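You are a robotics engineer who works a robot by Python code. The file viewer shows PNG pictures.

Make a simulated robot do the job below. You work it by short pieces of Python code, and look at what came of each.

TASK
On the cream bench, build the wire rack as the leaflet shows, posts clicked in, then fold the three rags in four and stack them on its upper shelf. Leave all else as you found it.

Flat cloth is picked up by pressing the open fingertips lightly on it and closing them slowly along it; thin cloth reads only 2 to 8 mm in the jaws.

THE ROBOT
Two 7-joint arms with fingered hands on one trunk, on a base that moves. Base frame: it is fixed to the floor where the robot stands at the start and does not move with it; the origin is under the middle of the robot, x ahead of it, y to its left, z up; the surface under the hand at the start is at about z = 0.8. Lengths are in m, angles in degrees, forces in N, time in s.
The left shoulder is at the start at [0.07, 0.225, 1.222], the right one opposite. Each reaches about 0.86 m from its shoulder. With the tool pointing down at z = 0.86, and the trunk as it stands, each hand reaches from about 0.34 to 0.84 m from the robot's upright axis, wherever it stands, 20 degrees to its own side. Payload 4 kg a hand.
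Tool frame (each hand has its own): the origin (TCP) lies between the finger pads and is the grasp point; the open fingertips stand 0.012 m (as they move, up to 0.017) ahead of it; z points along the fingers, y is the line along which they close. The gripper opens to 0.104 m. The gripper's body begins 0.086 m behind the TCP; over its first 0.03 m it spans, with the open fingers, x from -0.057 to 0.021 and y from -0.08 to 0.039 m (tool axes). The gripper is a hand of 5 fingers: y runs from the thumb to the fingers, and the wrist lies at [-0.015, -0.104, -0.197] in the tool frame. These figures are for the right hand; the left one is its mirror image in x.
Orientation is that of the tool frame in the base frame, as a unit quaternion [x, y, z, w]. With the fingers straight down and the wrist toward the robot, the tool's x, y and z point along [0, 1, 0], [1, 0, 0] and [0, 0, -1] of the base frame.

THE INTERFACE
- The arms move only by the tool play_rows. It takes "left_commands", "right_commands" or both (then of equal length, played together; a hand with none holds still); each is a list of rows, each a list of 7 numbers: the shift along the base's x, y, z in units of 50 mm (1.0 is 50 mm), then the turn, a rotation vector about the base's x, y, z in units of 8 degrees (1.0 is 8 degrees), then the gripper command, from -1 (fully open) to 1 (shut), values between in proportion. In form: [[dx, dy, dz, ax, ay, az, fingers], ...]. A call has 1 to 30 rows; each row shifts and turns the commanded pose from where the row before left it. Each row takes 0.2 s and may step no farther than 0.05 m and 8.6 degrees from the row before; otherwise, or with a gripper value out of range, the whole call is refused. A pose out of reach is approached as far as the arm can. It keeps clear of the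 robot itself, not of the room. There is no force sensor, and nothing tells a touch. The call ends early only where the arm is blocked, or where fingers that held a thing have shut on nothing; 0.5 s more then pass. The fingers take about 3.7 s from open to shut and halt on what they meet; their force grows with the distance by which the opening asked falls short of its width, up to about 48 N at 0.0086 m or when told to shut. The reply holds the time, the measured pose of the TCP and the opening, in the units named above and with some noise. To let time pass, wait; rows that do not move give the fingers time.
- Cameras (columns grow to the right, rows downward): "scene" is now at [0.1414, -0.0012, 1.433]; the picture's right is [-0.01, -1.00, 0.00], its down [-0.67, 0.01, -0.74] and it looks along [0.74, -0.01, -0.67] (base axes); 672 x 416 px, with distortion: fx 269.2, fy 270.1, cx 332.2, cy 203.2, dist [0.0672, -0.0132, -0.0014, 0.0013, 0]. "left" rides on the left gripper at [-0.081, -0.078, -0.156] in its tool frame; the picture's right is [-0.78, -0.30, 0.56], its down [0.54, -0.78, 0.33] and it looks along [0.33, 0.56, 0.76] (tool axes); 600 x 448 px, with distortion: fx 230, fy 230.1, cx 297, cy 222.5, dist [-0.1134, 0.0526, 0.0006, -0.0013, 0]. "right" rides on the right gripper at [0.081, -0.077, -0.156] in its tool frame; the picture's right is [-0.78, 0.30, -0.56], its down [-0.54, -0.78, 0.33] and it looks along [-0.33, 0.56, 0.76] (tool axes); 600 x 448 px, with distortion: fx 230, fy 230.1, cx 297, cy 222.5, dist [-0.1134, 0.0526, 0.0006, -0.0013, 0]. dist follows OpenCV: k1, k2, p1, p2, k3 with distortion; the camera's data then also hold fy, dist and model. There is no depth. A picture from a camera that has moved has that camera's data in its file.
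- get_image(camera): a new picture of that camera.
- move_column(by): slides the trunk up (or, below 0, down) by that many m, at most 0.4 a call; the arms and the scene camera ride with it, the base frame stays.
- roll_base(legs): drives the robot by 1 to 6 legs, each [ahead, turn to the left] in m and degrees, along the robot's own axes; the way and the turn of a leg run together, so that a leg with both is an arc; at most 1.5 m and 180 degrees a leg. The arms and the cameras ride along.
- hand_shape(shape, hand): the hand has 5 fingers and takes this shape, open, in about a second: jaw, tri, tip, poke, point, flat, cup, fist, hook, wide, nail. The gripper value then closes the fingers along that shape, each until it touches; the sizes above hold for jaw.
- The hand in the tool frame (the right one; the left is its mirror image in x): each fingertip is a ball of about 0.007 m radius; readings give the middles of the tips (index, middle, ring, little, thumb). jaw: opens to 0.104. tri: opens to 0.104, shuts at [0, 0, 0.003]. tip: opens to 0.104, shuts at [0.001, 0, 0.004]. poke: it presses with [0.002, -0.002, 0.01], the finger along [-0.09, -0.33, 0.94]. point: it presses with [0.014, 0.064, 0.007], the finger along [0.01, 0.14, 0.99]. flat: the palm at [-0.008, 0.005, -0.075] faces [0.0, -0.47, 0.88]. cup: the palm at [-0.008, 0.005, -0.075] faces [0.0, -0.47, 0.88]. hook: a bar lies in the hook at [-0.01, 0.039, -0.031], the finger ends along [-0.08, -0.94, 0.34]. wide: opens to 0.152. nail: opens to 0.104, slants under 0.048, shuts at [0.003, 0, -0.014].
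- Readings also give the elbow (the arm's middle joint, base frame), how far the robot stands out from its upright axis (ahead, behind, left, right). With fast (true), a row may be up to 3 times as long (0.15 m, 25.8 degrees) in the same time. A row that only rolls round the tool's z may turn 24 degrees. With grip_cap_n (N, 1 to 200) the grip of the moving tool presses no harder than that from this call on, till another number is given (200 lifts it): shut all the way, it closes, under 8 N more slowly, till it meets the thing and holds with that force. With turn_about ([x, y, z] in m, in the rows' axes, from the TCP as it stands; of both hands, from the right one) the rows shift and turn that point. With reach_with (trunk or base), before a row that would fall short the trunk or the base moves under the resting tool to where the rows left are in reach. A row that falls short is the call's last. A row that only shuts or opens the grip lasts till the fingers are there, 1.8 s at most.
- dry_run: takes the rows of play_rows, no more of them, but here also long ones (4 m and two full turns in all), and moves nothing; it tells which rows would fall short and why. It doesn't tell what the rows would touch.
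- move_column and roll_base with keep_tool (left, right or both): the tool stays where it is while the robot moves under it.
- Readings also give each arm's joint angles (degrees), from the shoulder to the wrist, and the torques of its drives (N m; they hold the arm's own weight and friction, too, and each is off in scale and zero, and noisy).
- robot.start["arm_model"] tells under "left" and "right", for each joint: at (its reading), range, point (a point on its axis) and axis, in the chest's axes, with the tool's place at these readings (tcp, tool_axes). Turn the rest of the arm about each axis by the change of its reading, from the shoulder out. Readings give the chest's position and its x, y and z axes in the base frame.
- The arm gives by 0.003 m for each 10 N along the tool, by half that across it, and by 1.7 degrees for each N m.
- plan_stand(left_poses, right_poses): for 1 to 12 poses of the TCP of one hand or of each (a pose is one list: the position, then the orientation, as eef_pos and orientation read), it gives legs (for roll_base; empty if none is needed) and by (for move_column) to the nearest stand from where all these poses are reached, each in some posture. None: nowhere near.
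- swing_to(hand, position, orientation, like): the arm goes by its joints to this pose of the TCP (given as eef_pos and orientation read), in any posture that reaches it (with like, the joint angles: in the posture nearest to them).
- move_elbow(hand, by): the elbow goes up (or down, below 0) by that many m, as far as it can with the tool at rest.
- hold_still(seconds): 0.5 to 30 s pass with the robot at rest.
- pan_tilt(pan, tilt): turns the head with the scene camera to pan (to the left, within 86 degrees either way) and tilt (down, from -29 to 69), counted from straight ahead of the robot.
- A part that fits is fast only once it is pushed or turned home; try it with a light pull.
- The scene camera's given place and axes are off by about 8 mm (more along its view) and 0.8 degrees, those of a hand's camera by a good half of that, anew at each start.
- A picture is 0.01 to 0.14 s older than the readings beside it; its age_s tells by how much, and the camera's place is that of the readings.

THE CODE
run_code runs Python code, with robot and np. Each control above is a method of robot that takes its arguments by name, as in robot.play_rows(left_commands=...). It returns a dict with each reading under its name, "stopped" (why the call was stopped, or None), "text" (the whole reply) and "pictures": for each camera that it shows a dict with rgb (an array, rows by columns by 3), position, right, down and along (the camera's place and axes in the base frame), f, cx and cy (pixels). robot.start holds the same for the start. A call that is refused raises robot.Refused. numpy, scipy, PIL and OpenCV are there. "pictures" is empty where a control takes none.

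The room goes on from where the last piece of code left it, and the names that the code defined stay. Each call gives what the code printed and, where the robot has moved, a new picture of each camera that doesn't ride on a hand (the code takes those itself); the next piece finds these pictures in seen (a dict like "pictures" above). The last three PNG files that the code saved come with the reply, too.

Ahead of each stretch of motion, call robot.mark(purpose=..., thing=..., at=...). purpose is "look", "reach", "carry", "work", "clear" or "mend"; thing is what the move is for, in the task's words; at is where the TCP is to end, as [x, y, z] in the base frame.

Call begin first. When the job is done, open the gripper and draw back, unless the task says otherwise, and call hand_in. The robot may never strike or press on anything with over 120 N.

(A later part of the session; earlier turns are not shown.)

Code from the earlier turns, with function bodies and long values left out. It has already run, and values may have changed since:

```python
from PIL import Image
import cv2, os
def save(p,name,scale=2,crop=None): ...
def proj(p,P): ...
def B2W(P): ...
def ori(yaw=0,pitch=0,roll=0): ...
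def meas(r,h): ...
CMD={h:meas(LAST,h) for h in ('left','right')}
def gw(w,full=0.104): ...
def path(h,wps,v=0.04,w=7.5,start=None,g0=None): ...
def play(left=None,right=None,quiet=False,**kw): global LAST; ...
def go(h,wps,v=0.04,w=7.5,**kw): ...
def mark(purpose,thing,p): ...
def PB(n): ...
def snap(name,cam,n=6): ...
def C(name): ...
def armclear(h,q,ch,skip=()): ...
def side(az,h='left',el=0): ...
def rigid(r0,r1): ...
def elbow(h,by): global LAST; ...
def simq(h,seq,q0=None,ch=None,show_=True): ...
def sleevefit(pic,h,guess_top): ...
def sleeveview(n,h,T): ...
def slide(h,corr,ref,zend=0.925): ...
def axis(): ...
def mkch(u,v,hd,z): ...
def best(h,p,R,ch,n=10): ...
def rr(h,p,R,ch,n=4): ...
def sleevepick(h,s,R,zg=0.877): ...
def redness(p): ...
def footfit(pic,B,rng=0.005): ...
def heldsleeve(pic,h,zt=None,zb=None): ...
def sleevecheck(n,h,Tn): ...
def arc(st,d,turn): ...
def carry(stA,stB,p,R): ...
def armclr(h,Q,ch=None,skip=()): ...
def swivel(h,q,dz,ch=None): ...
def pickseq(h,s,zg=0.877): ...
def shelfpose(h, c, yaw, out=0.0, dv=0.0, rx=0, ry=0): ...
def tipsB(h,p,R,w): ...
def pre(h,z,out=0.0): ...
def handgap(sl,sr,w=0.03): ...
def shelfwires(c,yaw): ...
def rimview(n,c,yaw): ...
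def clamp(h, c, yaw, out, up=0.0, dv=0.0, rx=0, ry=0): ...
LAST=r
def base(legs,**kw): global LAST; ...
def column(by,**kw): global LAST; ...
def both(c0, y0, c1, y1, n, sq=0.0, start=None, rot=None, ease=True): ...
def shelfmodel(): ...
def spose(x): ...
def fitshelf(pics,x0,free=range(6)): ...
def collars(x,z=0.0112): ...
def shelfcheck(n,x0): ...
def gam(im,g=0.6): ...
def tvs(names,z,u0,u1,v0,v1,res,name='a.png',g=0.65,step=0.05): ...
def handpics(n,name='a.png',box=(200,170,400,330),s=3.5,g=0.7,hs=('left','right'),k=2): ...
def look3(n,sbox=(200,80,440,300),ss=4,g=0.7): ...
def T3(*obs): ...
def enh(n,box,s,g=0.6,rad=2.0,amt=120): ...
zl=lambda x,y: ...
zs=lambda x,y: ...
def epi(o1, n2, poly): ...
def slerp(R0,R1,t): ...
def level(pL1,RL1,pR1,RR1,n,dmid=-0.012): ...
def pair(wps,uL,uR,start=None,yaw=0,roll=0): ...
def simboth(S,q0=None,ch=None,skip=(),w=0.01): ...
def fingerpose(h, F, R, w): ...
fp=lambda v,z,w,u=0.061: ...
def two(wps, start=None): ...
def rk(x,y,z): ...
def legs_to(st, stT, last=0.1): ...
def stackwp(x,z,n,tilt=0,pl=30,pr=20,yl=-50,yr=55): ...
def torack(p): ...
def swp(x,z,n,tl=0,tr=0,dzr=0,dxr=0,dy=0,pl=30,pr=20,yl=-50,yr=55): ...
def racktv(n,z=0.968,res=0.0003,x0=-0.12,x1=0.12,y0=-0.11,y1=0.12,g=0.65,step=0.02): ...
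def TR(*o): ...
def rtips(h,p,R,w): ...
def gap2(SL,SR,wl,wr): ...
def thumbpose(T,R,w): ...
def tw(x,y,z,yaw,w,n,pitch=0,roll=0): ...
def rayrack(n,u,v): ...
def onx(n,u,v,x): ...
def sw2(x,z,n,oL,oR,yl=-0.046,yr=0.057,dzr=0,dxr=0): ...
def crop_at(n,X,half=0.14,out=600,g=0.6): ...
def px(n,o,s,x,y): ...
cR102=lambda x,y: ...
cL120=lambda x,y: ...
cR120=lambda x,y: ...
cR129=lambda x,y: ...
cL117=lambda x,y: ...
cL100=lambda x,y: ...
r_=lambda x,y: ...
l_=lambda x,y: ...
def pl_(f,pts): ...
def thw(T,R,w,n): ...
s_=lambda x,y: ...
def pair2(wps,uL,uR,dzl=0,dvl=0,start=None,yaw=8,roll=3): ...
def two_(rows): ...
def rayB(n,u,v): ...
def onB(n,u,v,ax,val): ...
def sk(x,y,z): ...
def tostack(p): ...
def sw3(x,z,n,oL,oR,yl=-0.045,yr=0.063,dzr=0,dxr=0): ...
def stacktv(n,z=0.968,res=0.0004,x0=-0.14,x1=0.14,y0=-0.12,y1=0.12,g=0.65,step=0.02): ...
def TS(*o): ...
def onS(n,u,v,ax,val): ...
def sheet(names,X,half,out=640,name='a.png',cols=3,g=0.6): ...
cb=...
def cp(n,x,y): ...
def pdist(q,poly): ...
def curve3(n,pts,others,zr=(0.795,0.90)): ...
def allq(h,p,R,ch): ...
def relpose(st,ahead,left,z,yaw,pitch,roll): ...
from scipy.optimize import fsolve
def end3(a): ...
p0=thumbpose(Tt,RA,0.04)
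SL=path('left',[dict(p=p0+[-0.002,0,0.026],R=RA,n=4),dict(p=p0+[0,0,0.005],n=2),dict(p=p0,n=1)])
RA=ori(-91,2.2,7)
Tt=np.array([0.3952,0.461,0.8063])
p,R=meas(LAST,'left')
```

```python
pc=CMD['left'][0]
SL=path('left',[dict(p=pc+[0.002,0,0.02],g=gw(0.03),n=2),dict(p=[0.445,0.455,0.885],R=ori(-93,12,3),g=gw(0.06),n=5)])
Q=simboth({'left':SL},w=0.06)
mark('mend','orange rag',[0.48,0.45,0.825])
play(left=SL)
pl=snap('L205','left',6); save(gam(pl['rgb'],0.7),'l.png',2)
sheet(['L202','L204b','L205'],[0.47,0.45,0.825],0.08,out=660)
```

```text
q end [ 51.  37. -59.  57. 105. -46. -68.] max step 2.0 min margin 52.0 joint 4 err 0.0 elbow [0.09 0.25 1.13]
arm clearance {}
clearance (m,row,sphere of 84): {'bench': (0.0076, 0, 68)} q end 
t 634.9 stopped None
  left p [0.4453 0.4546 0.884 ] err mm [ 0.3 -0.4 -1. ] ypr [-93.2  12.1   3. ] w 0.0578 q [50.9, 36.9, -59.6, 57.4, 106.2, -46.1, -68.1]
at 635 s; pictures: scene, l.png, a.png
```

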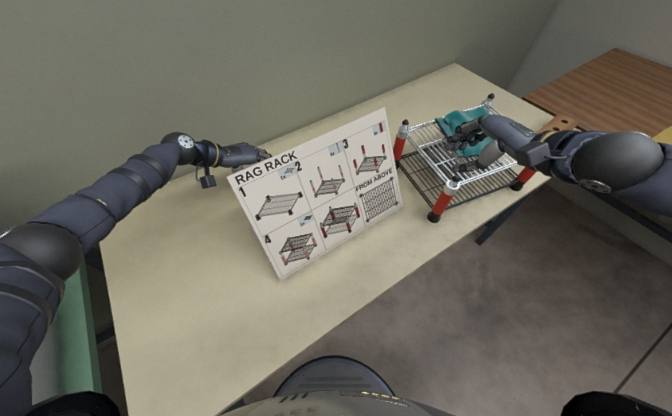

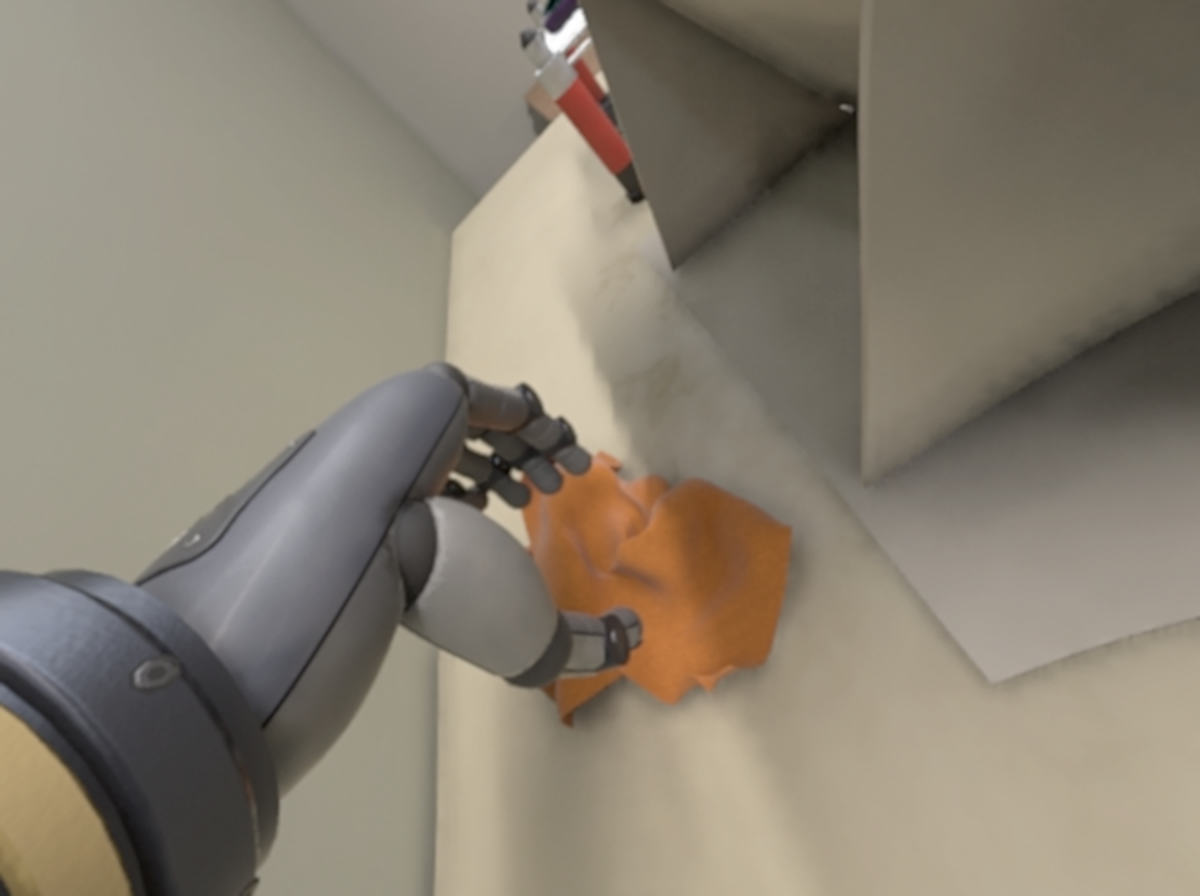

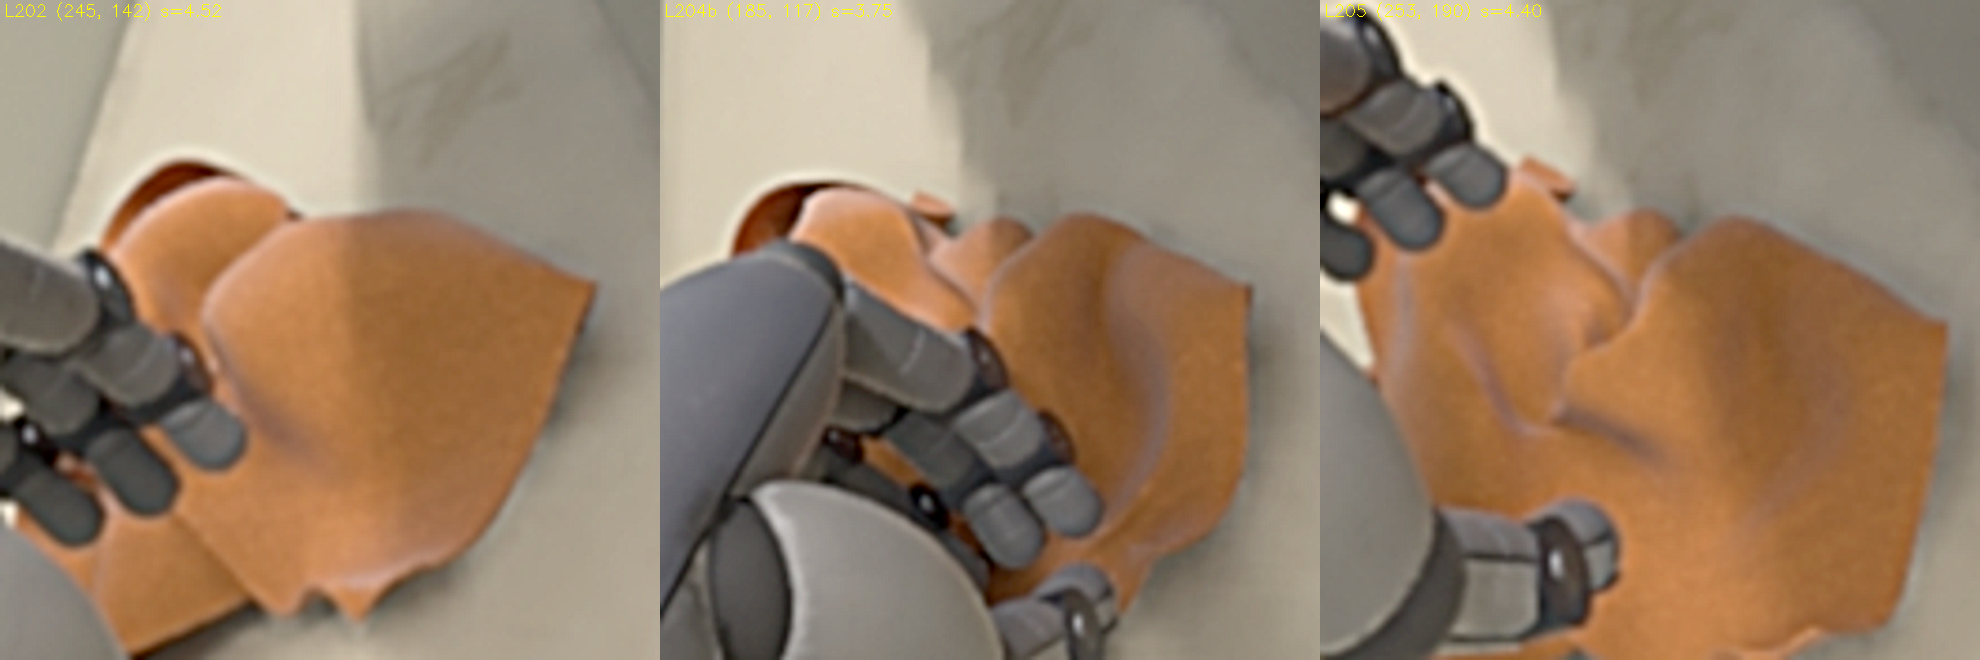

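```python
Image.fromarray(enh('L205',(255,215,415,375),7,0.62,amt=100)).save('a.png')
cb['L204b']=(185,117,3.75,660,0); cb['L205']=(253,190,4.40,1320,0)
print('crest',T3(cp('L204b',1085,213),cp('L205',1738,215)))
print('B',T3(cp('L204b',1250,288),cp('L205',1947,324)))
print('roll',T3(cp('L204b',1000,218),cp('L205',1647,210)))
tvs(['L205'],0.803,0.36,0.56,0.37,0.57,0.0002,step=0.01,name='b.png')
```

```text
crest (array([0.4969, 0.4223, 0.8082]), [[0.0, -0.1], [-0.0, 0.1]])
B (array([0.4336, 0.3919, 0.8216]), [[0.5, -0.9], [-0.4, 0.7]])
roll (array([0.5087, 0.4413, 0.8174]), [[0.0, -0.1], [-0.0, 0.1]])
at 635 s; pictures: a.png, b.png
```

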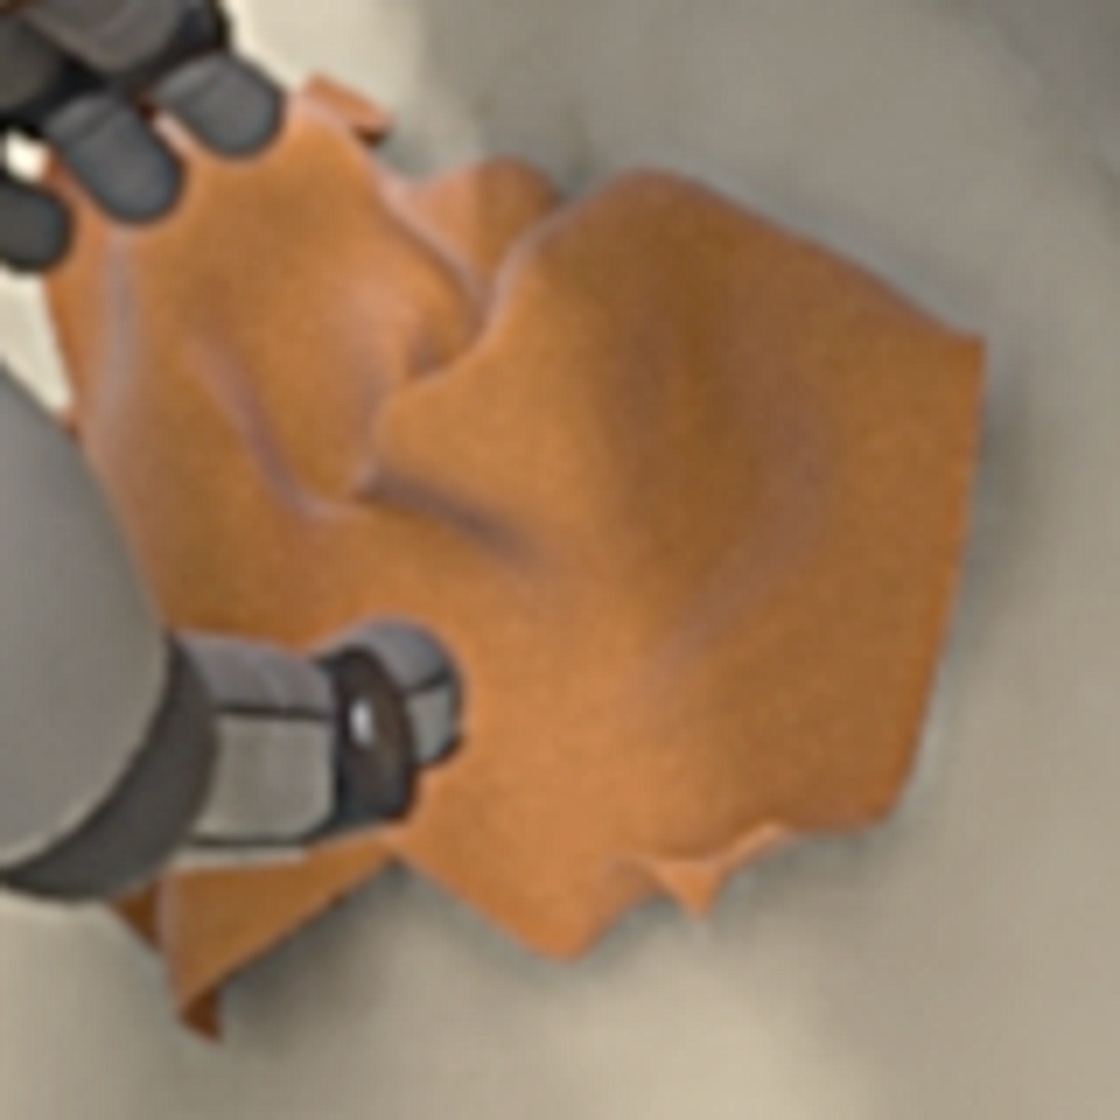

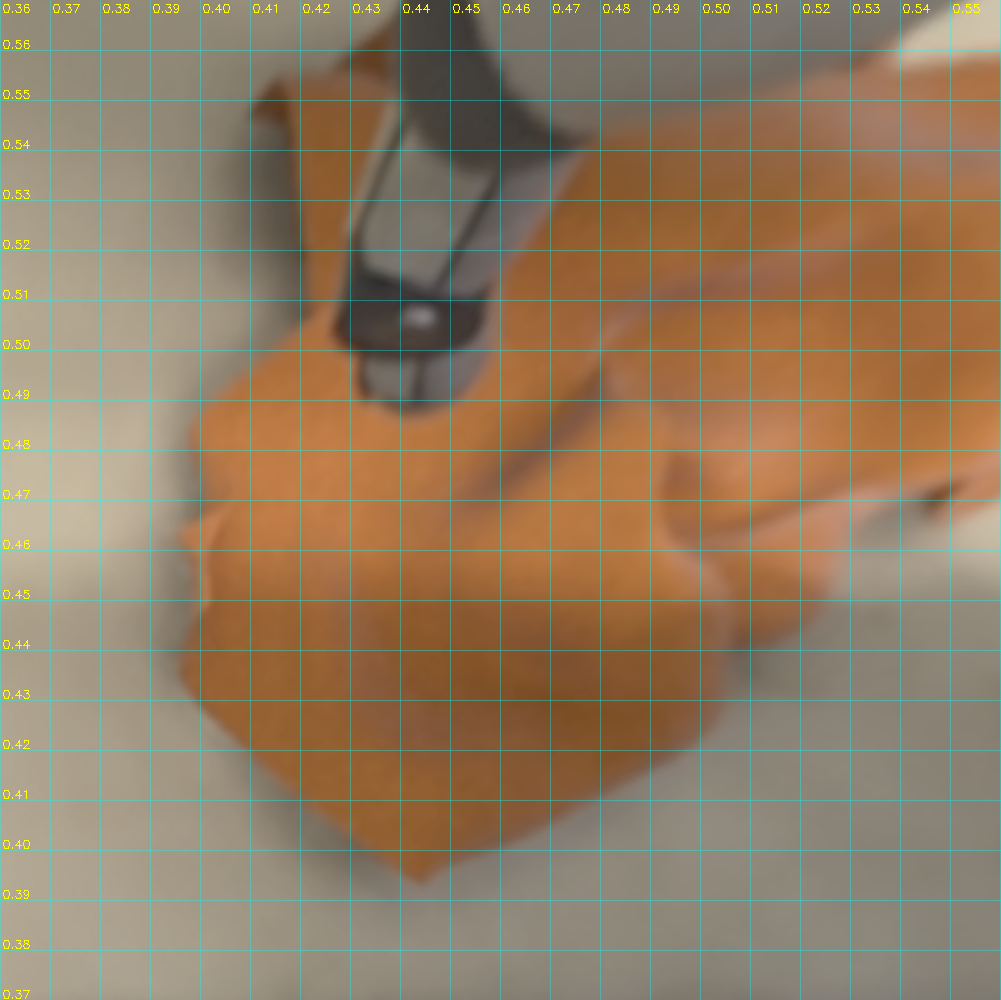

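```python
RH=ori(-60,10,-3); pH=np.array([0.493,0.487,0.831])
SL=path('left',[dict(p=pH+[-0.006,-0.003,0.058],R=RH,g=gw(0.066),n=5),dict(p=pH,n=4)])
Q=simboth({'left':SL},w=0.066); print(Q['left'].round(0)); print(tipsB('left',pH,RH,0.066).round(3))
im=np.ascontiguousarray(enh('L205',(235,195,415,375),6,0.62))
for X in tipsB('left',pH,RH,0.066):
    for dz,c in ((0,(255,255,0)),(0.025,(0,255,255))):
        uv=proj(C('L205'),B2W(X+[0,0,dz])[None])[0]; cv2.circle(im,(int((uv[0]-235)*6),int((uv[1]-195)*6)),14,c,2)
Image.fromarray(im).save('a.png')
```

```text
q end [ 52.  27. -67.  47.  83. -25. -22.] max step 15.0 min margin 45.0 joint 4 err 0.0 elbow [0.15 0.25 1.12]
arm clearance {'leaflet': (0.049, 9)}
clearance (m,row,sphere of 84): {'leaflet': (0.0203, 4, 79), 'bench': (0.0131, 8, 68)} q end 
[[ 51.  37. -60.  57. 106. -46. -68.]
 [ 52.  37. -62.  59. 103. -41. -58.]
 [ 53.  37. -64.  60.  98. -37. -48.]
 [ 54.  36. -67.  61.  92. -33. -35.]
 [ 55.  36. -69.  61.  84. -31. -21.]
 [ 56.  34. -70.  61.  74. -30.  -6.]
 [ 55.  33. -70.  58.  75. -29.  -9.]
 [ 54.  31. -69.  55.  77. -27. -13.]
 [ 53.  29. -69.  51.  80. -26. -17.]
 [ 52.  27. -67.  47.  83. -25. -22.]]
[[0.531 0.502 0.834]
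 [0.522 0.516 0.833]
 [0.515 0.531 0.837]
 [0.459 0.467 0.821]]
at 635 s; pictures: a.png
```

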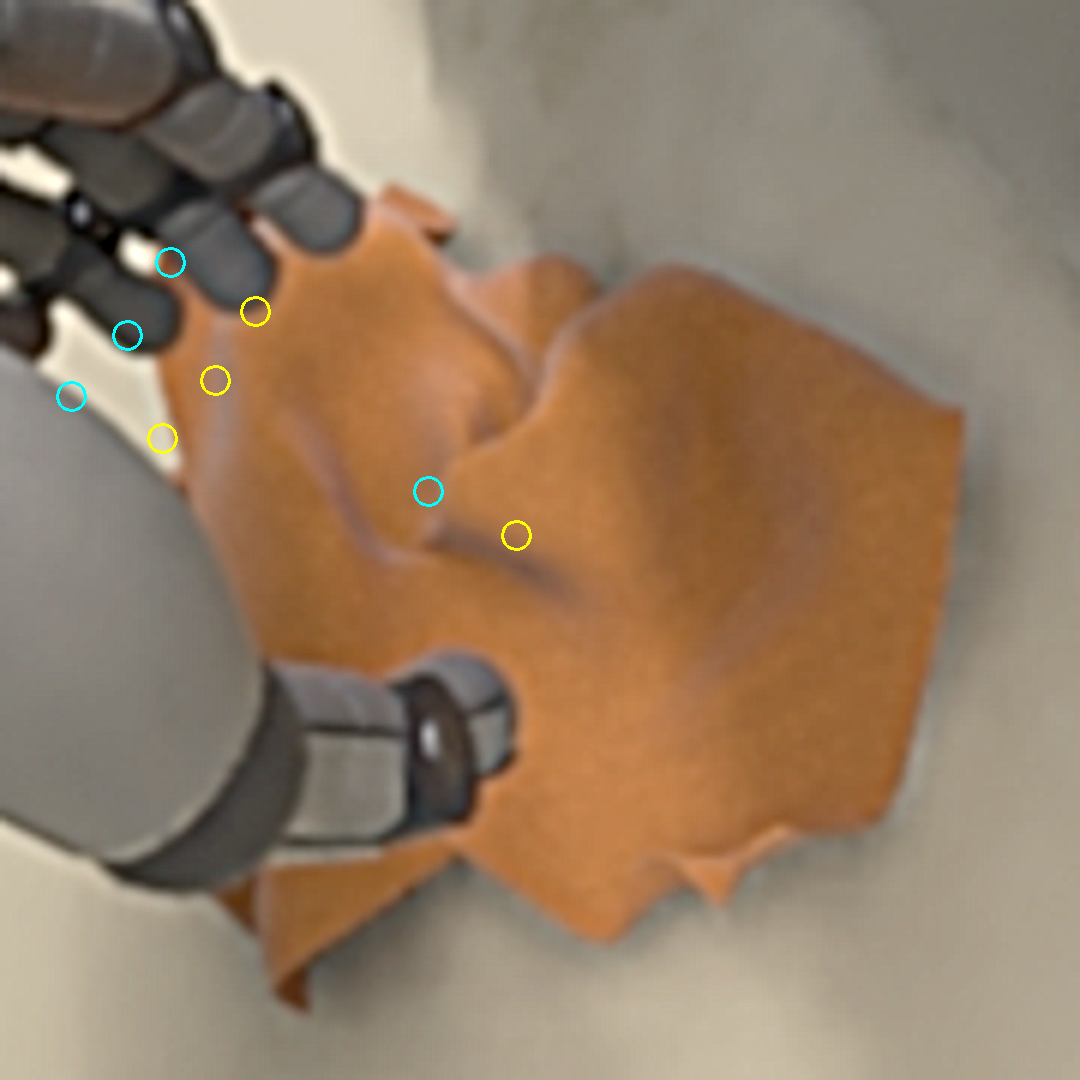

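```python
RH=ori(-58,9,-3); pH=np.array([0.492,0.497,0.832])
SL=path('left',[dict(p=pH+[-0.004,0.004,0.055],R=RH,g=gw(0.075),n=5),dict(p=pH,n=4)])
Q=simboth({'left':SL},w=0.075)
mark('reach','orange rag',pH)
play(left=SL,grip_cap_n=20)
pl=snap('L206','left',4); p,R=meas(LAST,'left'); print((p+R.apply(LAST['left_fingertips'])).round(4))
Image.fromarray(enh('L206',(200,160,420,370),5,0.62,amt=100)).save('a.png')
```

```text
q end [ 54.  26. -69.  45.  83. -26. -20.] max step 14.0 min margin 43.0 joint 4 err 0.0 elbow [0.15 0.25 1.12]
arm clearance {'leaflet': (0.047, 9)}
clearance (m,row,sphere of 84): {'leaflet': (0.0293, 1, 79), 'bench': (0.0141, 8, 68)} q end 
t 637.2 stopped None
  left p [0.4927 0.4963 0.8309] err mm [ 0.7 -0.7 -1.1] ypr [-58.1   9.1  -2.8] w 0.0733 q [54.6, 26.0, -71.1, 44.6, 83.8, -24.8, -19.8]
[[0.5341 0.5141 0.8342]
 [0.5247 0.5293 0.8326]
 [0.516  0.5438 0.8357]
 [0.5085 0.5556 0.8499]
 [0.4554 0.4728 0.8212]]
at 637 s; pictures: scene, a.png
```

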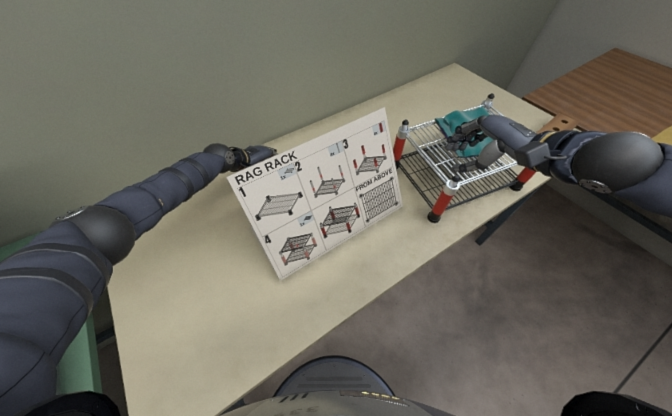

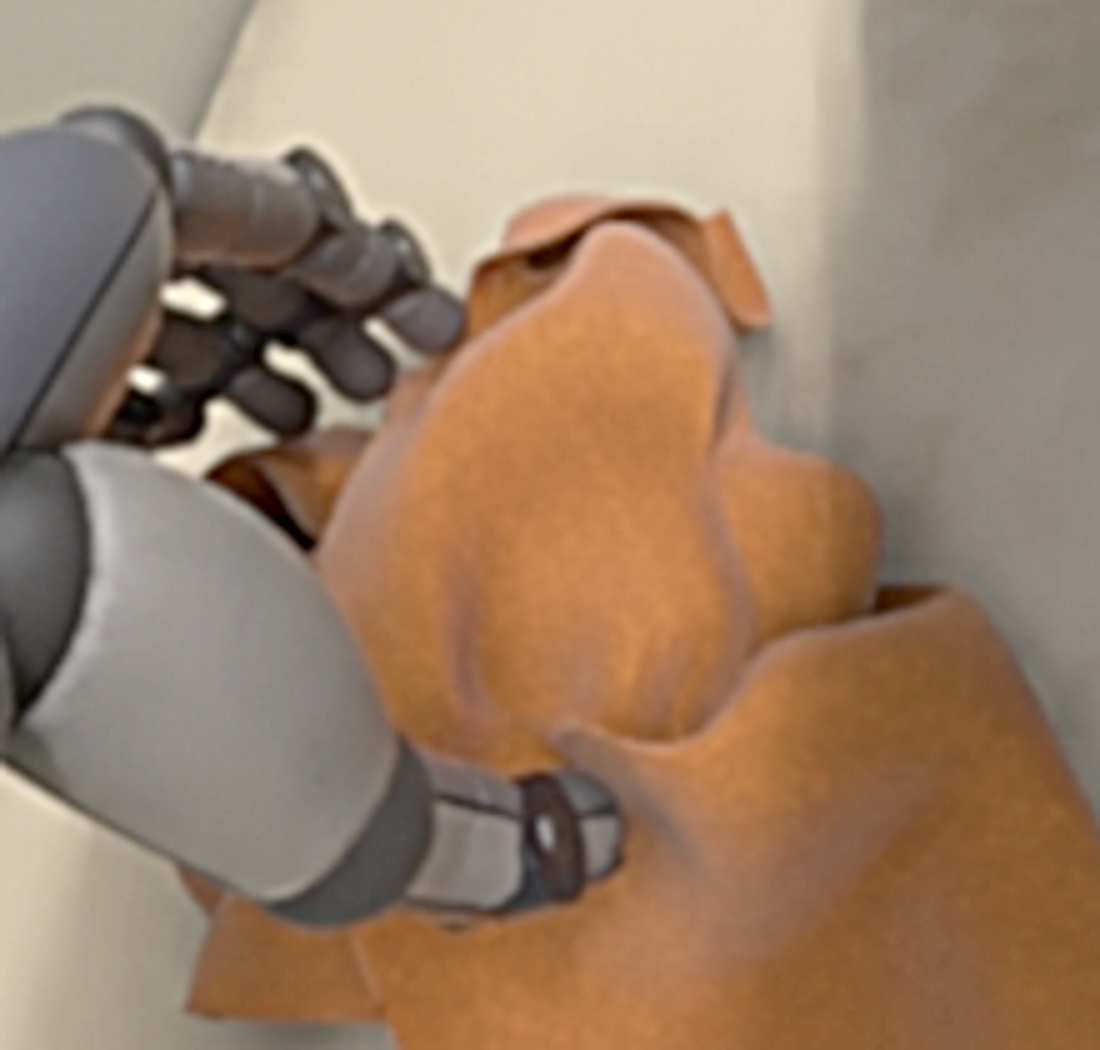

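```python
mark('work','orange rag',[0.492,0.497,0.822])
go('left',[dict(p=[0.492,0.497,0.8215],R=ori(-58,3,-2),n=2),dict(g=gw(0.012),p=[0.491,0.496,0.8205],n=10),dict(g=1.0,gnow=True,n=2)],grip_cap_n=20)
pl=snap('L207','left',4); p,R=meas(LAST,'left'); print(LAST['left_fingertips'])
Image.fromarray(enh('L207',(200,160,420,370),5,0.62,amt=100)).save('a.png')
```

```text
t 642.4 stopped None
  left p [0.4922 0.4955 0.8204] err mm [ 1.2 -0.5 -0.1] ypr [-58.2   3.1  -1.8] w 0.0137 q [57.0, 21.9, -72.7, 37.8, 82.8, -29.9, -19.5]
[[-0.0062, 0.0153, 0.0038], [0.0102, 0.014, 0.0032], [0.0276, 0.0106, 0.0012], [0.0431, 0.0131, -0.0121], [-0.0017, -0.003, -0.0013]]
at 642 s; pictures: scene, a.png
```

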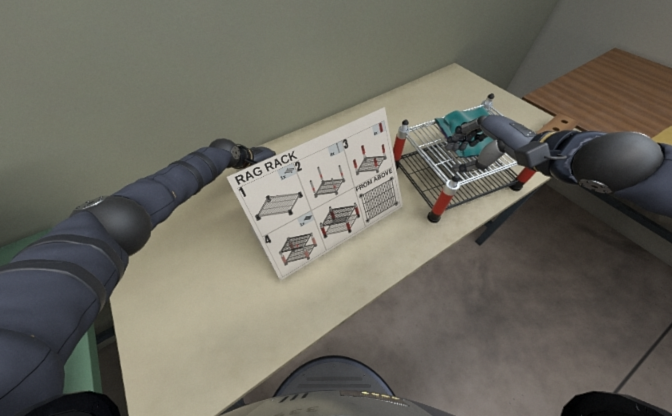

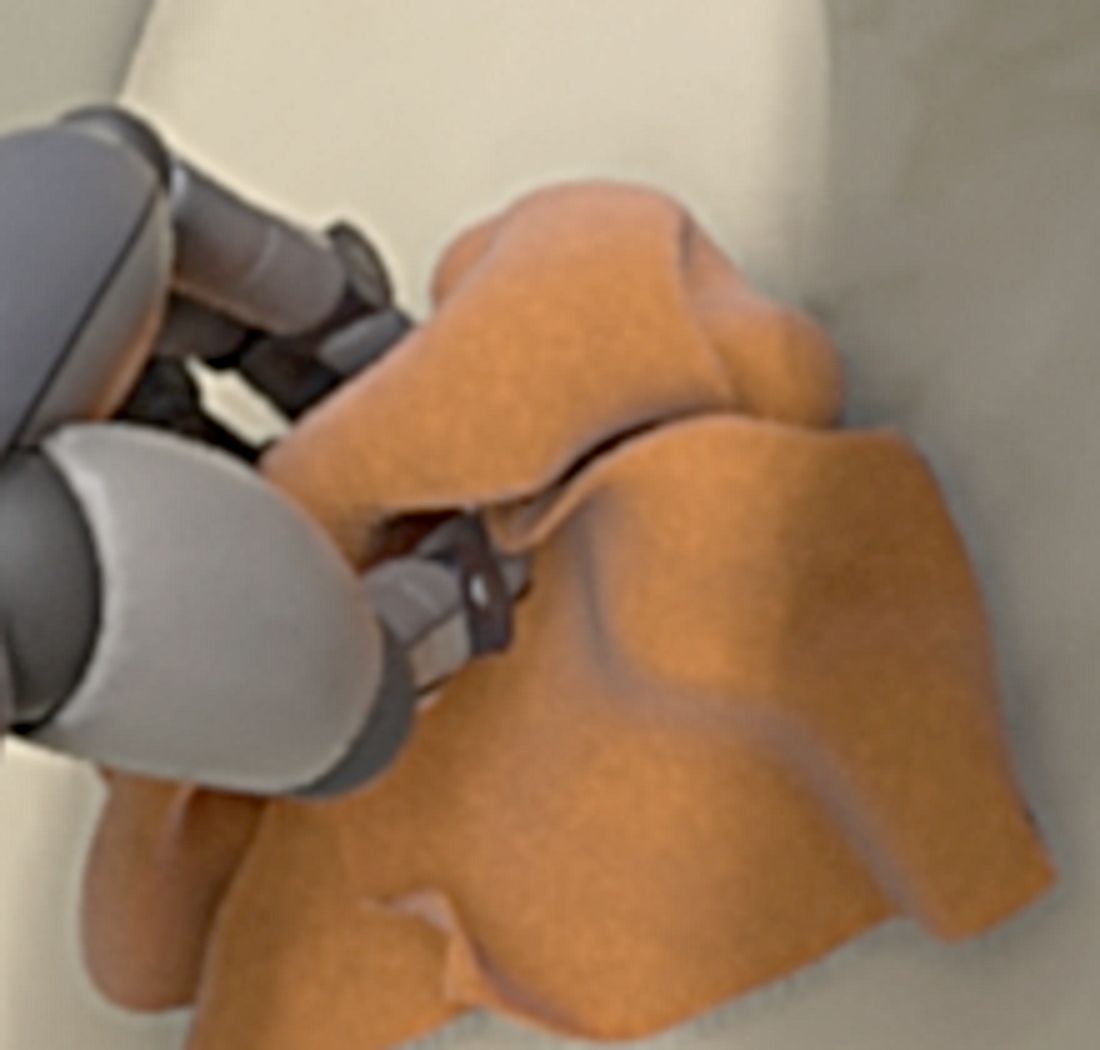

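```python
SL=path('left',[dict(p=[0.478,0.503,0.875],R=ori(-62,6,-3),n=3),dict(p=[0.40,0.50,0.975],R=ori(-68,12,-3),n=5),dict(p=[0.33,0.47,1.10],R=ori(-62,20,-2),n=5),dict(p=[0.26,0.39,1.20],R=ori(-42,26,0),n=5)])
Q=simboth({'left':SL},w=0.014); print(Q['left'].round(0)[::2])
mark('carry','orange rag',[0.26,0.39,1.20])
play(left=SL[:8])
pl=snap('L208','left',4); save(gam(pl['rgb'],0.7),'l.png',2)
```

```text
q end [ 62.  95. -56. 132.  55. -41.  47.] max step 13.0 min margin 12.0 joint 4 err 0.0 elbow [-0.16  0.14  1.31]
arm clearance {'leaflet': (0.034, 0)}
clearance (m,row,sphere of 84): {'bench': (0.0267, 0, 68), 'leaflet': (0.0381, 4, 79)} q end 
[[ 57.  22. -73.  38.  83. -30. -20.]
 [ 58.  28. -71.  46.  84. -32. -20.]
 [ 58.  35. -70.  56.  86. -35. -21.]
 [ 58.  43. -68.  66.  89. -36. -23.]
 [ 58.  50. -64.  73.  94. -39. -28.]
 [ 58.  60. -63.  85.  92. -37. -19.]
 [ 59.  68. -62.  95.  91. -35. -12.]
 [ 59.  77. -60. 107.  82. -33.   4.]
 [ 59.  87. -58. 120.  65. -35.  29.]
 [ 62.  95. -56. 132.  55. -41.  47.]]
t 644.6 stopped None
  left p [0.4014 0.4998 0.9747] err mm [ 1.4 -0.2 -0.3] ypr [-68.   11.9  -3.1] w 0.0106 q [58.0, 50.2, -64.7, 72.6, 94.5, -38.8, -27.5]
at 645 s; pictures: scene, l.png
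```

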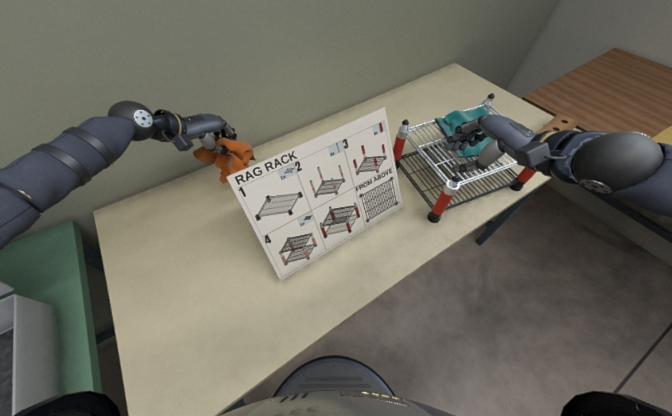

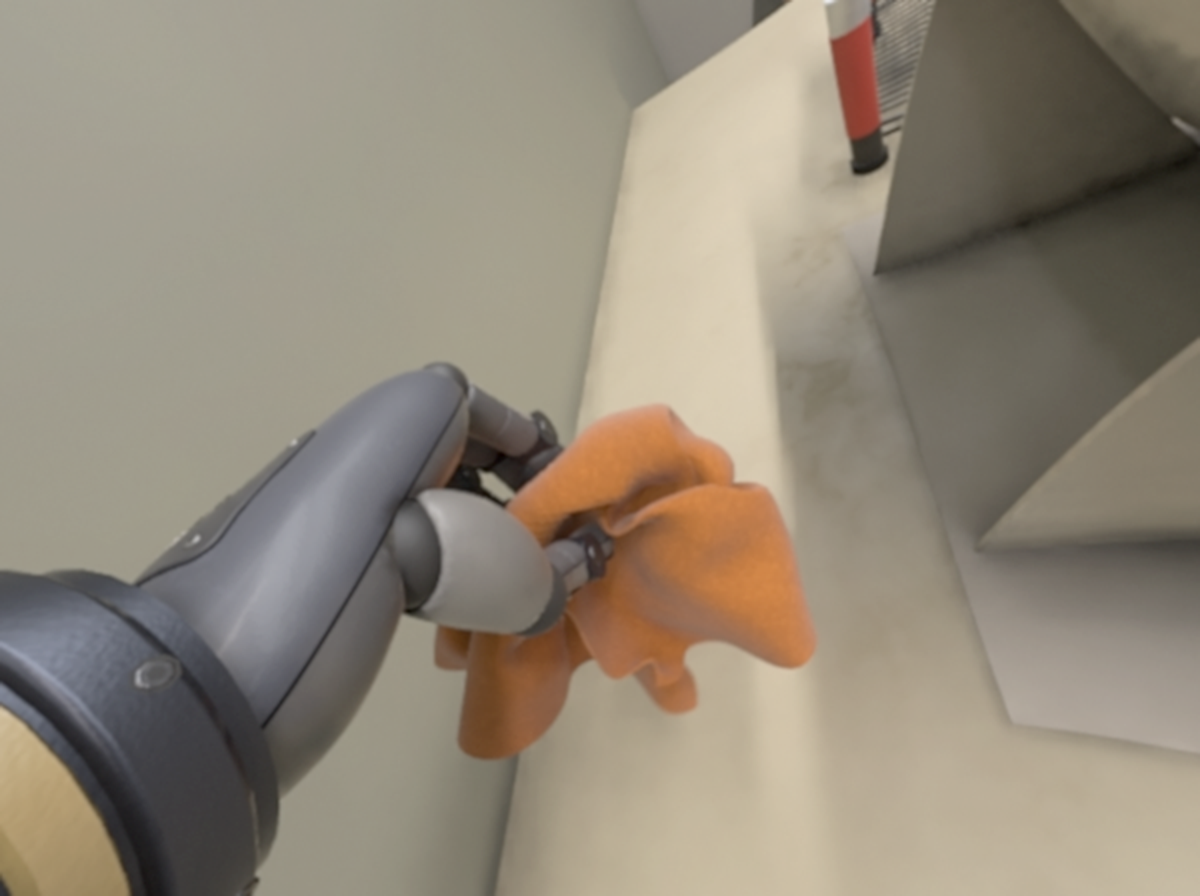

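```python
SL=path('left',[dict(p=[0.335,0.475,1.09],R=ori(-62,18,-2),n=4),dict(p=[0.30,0.44,1.18],R=ori(-50,22,0),n=3)])
Q=simboth({'left':SL},w=0.014)
st=axis(); stT=(0.172,-0.56,0)
def end2(a):
    s=arc(st,a[0],a[1]); return arc(s,a[2],stT[2]-s[2])
a=fsolve(lambda a:[*(np.array(end2(a)[:2])-stT[:2]),a[0]-a[2]],[-0.18,16,-0.18]); legs=[[float(a[0]),float(a[1])],[float(a[2]),float(stT[2]-st[2]-a[1])]]; print(legs)
for t in np.linspace(0,1,7):
    s=arc(st,(a[0]+a[2])*t,(stT[2]-st[2])*t); print(carry((*st,1.297),(*s,1.297),*SL[-1][:2])[0].round(2),carry((*st,1.297),(*s,1.297),*CMD['right'])[0].round(2))
if abs(a[1]-(stT[2]-st[2])/2)<4: legs=[[float(a[0]+a[2]),float(stT[2]-st[2])]]
print(legs)
play(left=SL)
mark('carry','orange rag',[-0.16,0.0,1.18])
base(legs)
look3(209,sbox=(60,60,420,340),ss=3)
```

```text
q end [ 64.  82. -57. 116.  69. -42.  24.] max step 12.0 min margin 28.0 joint 4 err 0.0 elbow [-0.11  0.2   1.28]
arm clearance {}
clearance (m,row,sphere of 84): {} q end 
[[-0.183152901319338, 16.911858293805697], [-0.183152901319338, 16.188141706194298]]
[0.3  0.44 1.18] [0.76 0.09 1.1 ]
[0.21 0.39 1.18] [0.69 0.08 1.1 ]
[0.12 0.32 1.18] [0.63 0.07 1.1 ]
[0.04 0.25 1.18] [0.57 0.05 1.1 ]
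[-0.04  0.18  1.18] [0.51 0.03 1.1 ]
[-0.11  0.09  1.18] [ 0.46 -0.01  1.1 ]
[-0.16  0.    1.18] [ 0.41 -0.04  1.1 ]
[[-0.366305802638676, 33.099999999999994]]
t 647.3 stopped None
  left p [0.3009 0.4402 1.18  ] err mm [0.9 0.2 0. ] ypr [-50.1  22.1   0.2] w 0.0103 q [64.8, 81.7, -57.6, 116.0, 68.6, -42.2, 24.7]
t 650.2 stopped None
left B [-0.1676 -0.0074  1.18  ] w 0.0095 q [64.7, 81.7, -57.6, 116.0, 68.7, -42.0, 24.6] elb [-0.3807 -0.4338  1.28  ]
right B [ 0.4052 -0.0485  1.0984] w 0.0296 q [57.7, 80.0, -68.5, 126.0, 45.1, -30.7, 62.4] elb [ 0.7145 -0.4243  1.263 ]
base [ 0.1661 -0.5672] hd 0.4000000000000057 chest z 1.2973
at 650 s; pictures: scene, s.png, l.png, r.png
```

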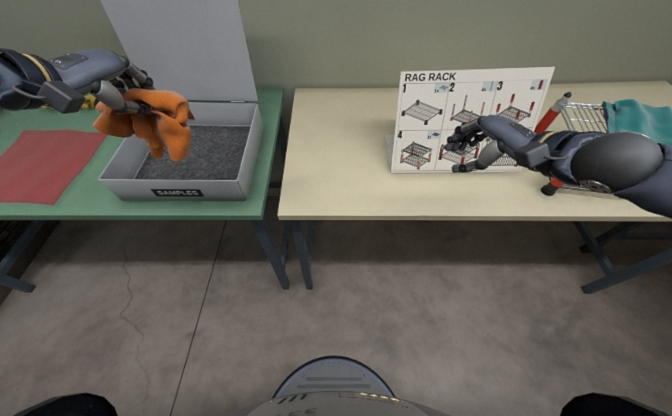

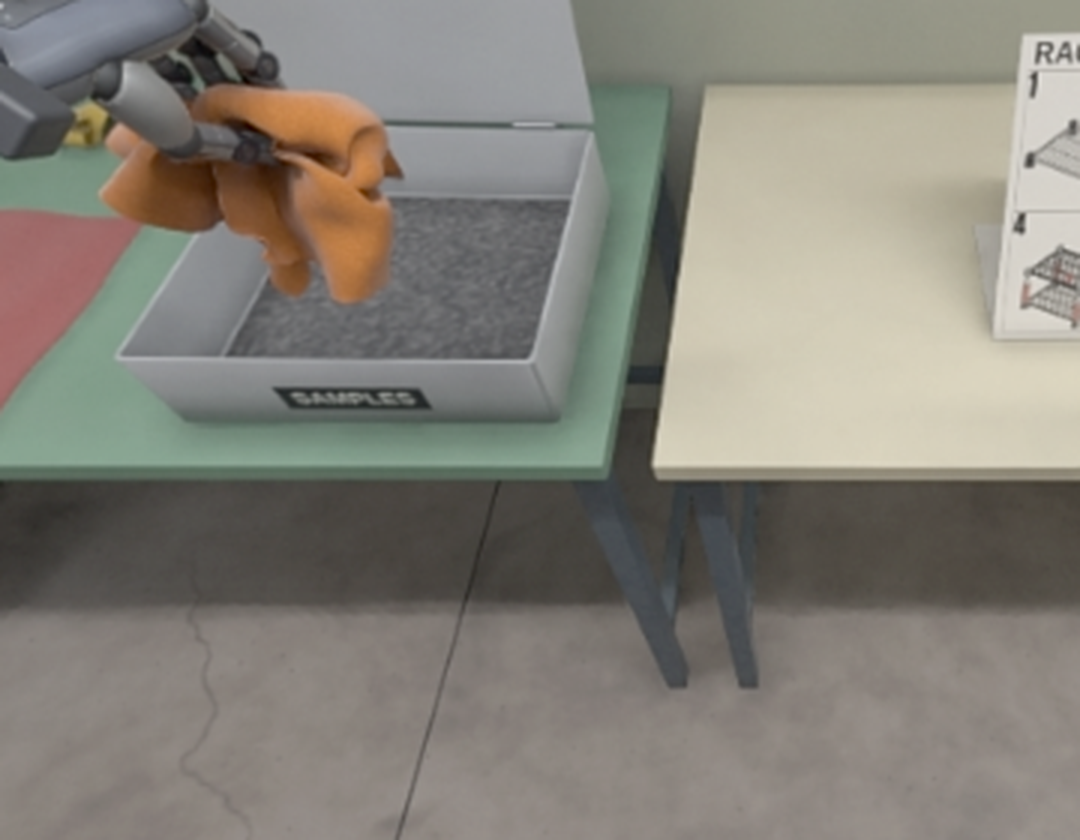

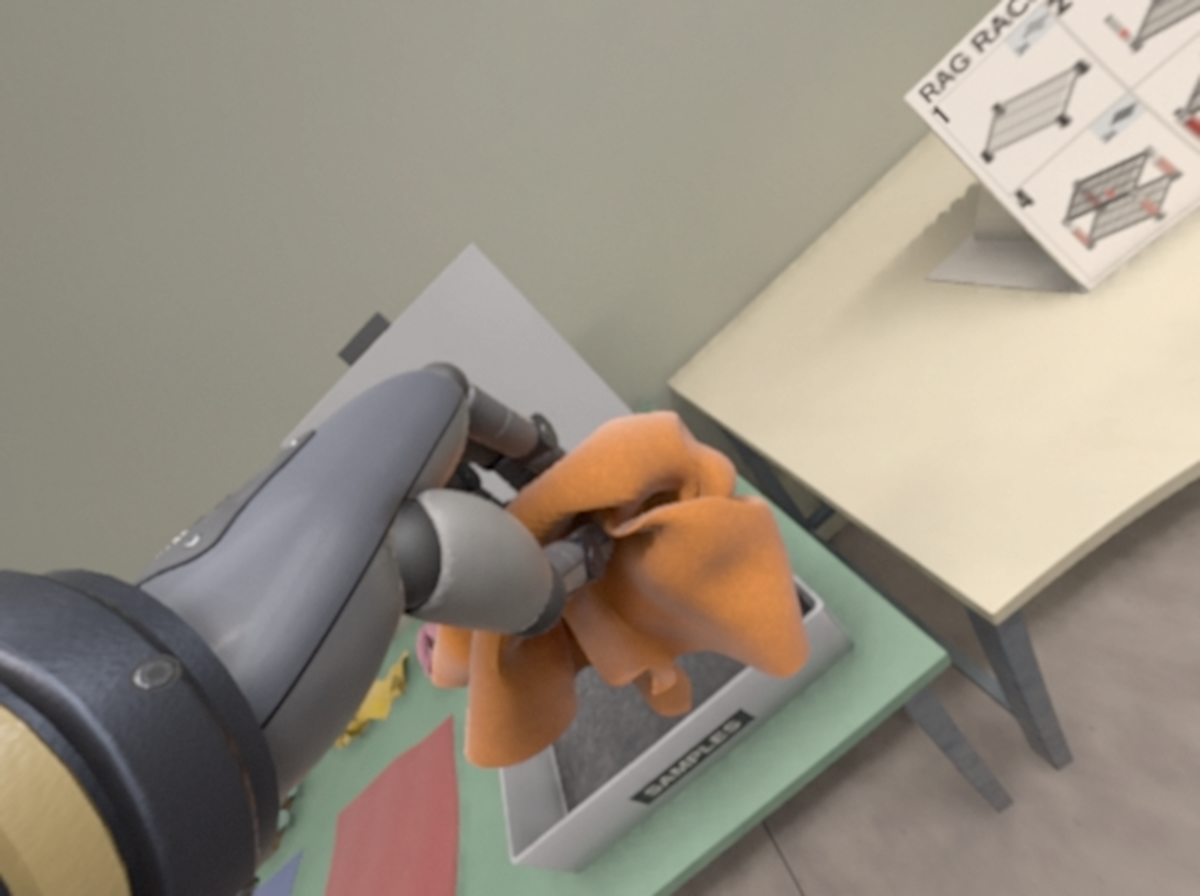

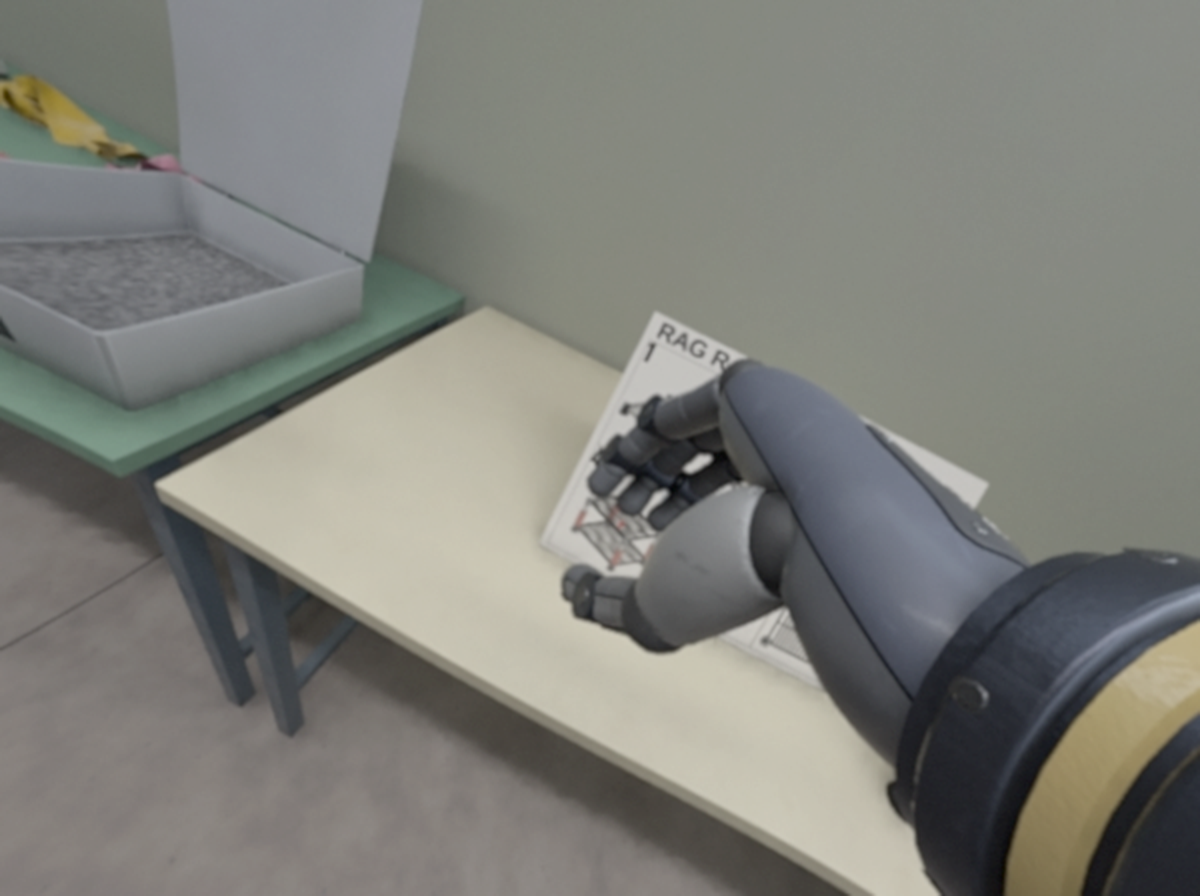

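```python
SL=path('left',[dict(p=[0.14,0.09,1.13],R=ori(-14,26,0),n=9)])
Q=simboth({'left':SL},w=0.01)
mark('carry','orange rag',[0.14,0.09,1.13])
play(left=SL)
snap('S210','scene',8); snap('L210','left',4); snap('R210','right',4)
sheet(['S210','L210','R210'],[0.14,0.09,1.08],0.14,out=660); save(gam(C('R210')['rgb'],0.7),'r.png',2)
```

```text
q end [ 67.  26. -67. 101.  20. -67.  58.] max step 8.0 min margin 26.0 joint 4 err 0.0 elbow [-0.19 -0.21  1.19]
arm clearance {}
clearance (m,row,sphere of 84): {} q end 
t 652.9 stopped None
  left p [0.1402 0.0907 1.1291] err mm [ 0.2  0.7 -0.9] ypr [-14.3  26.    0.3] w 0.0095 q [66.9, 26.3, -67.0, 100.7, 20.2, -66.9, 57.3]
at 654 s; pictures: scene, a.png, r.png
```

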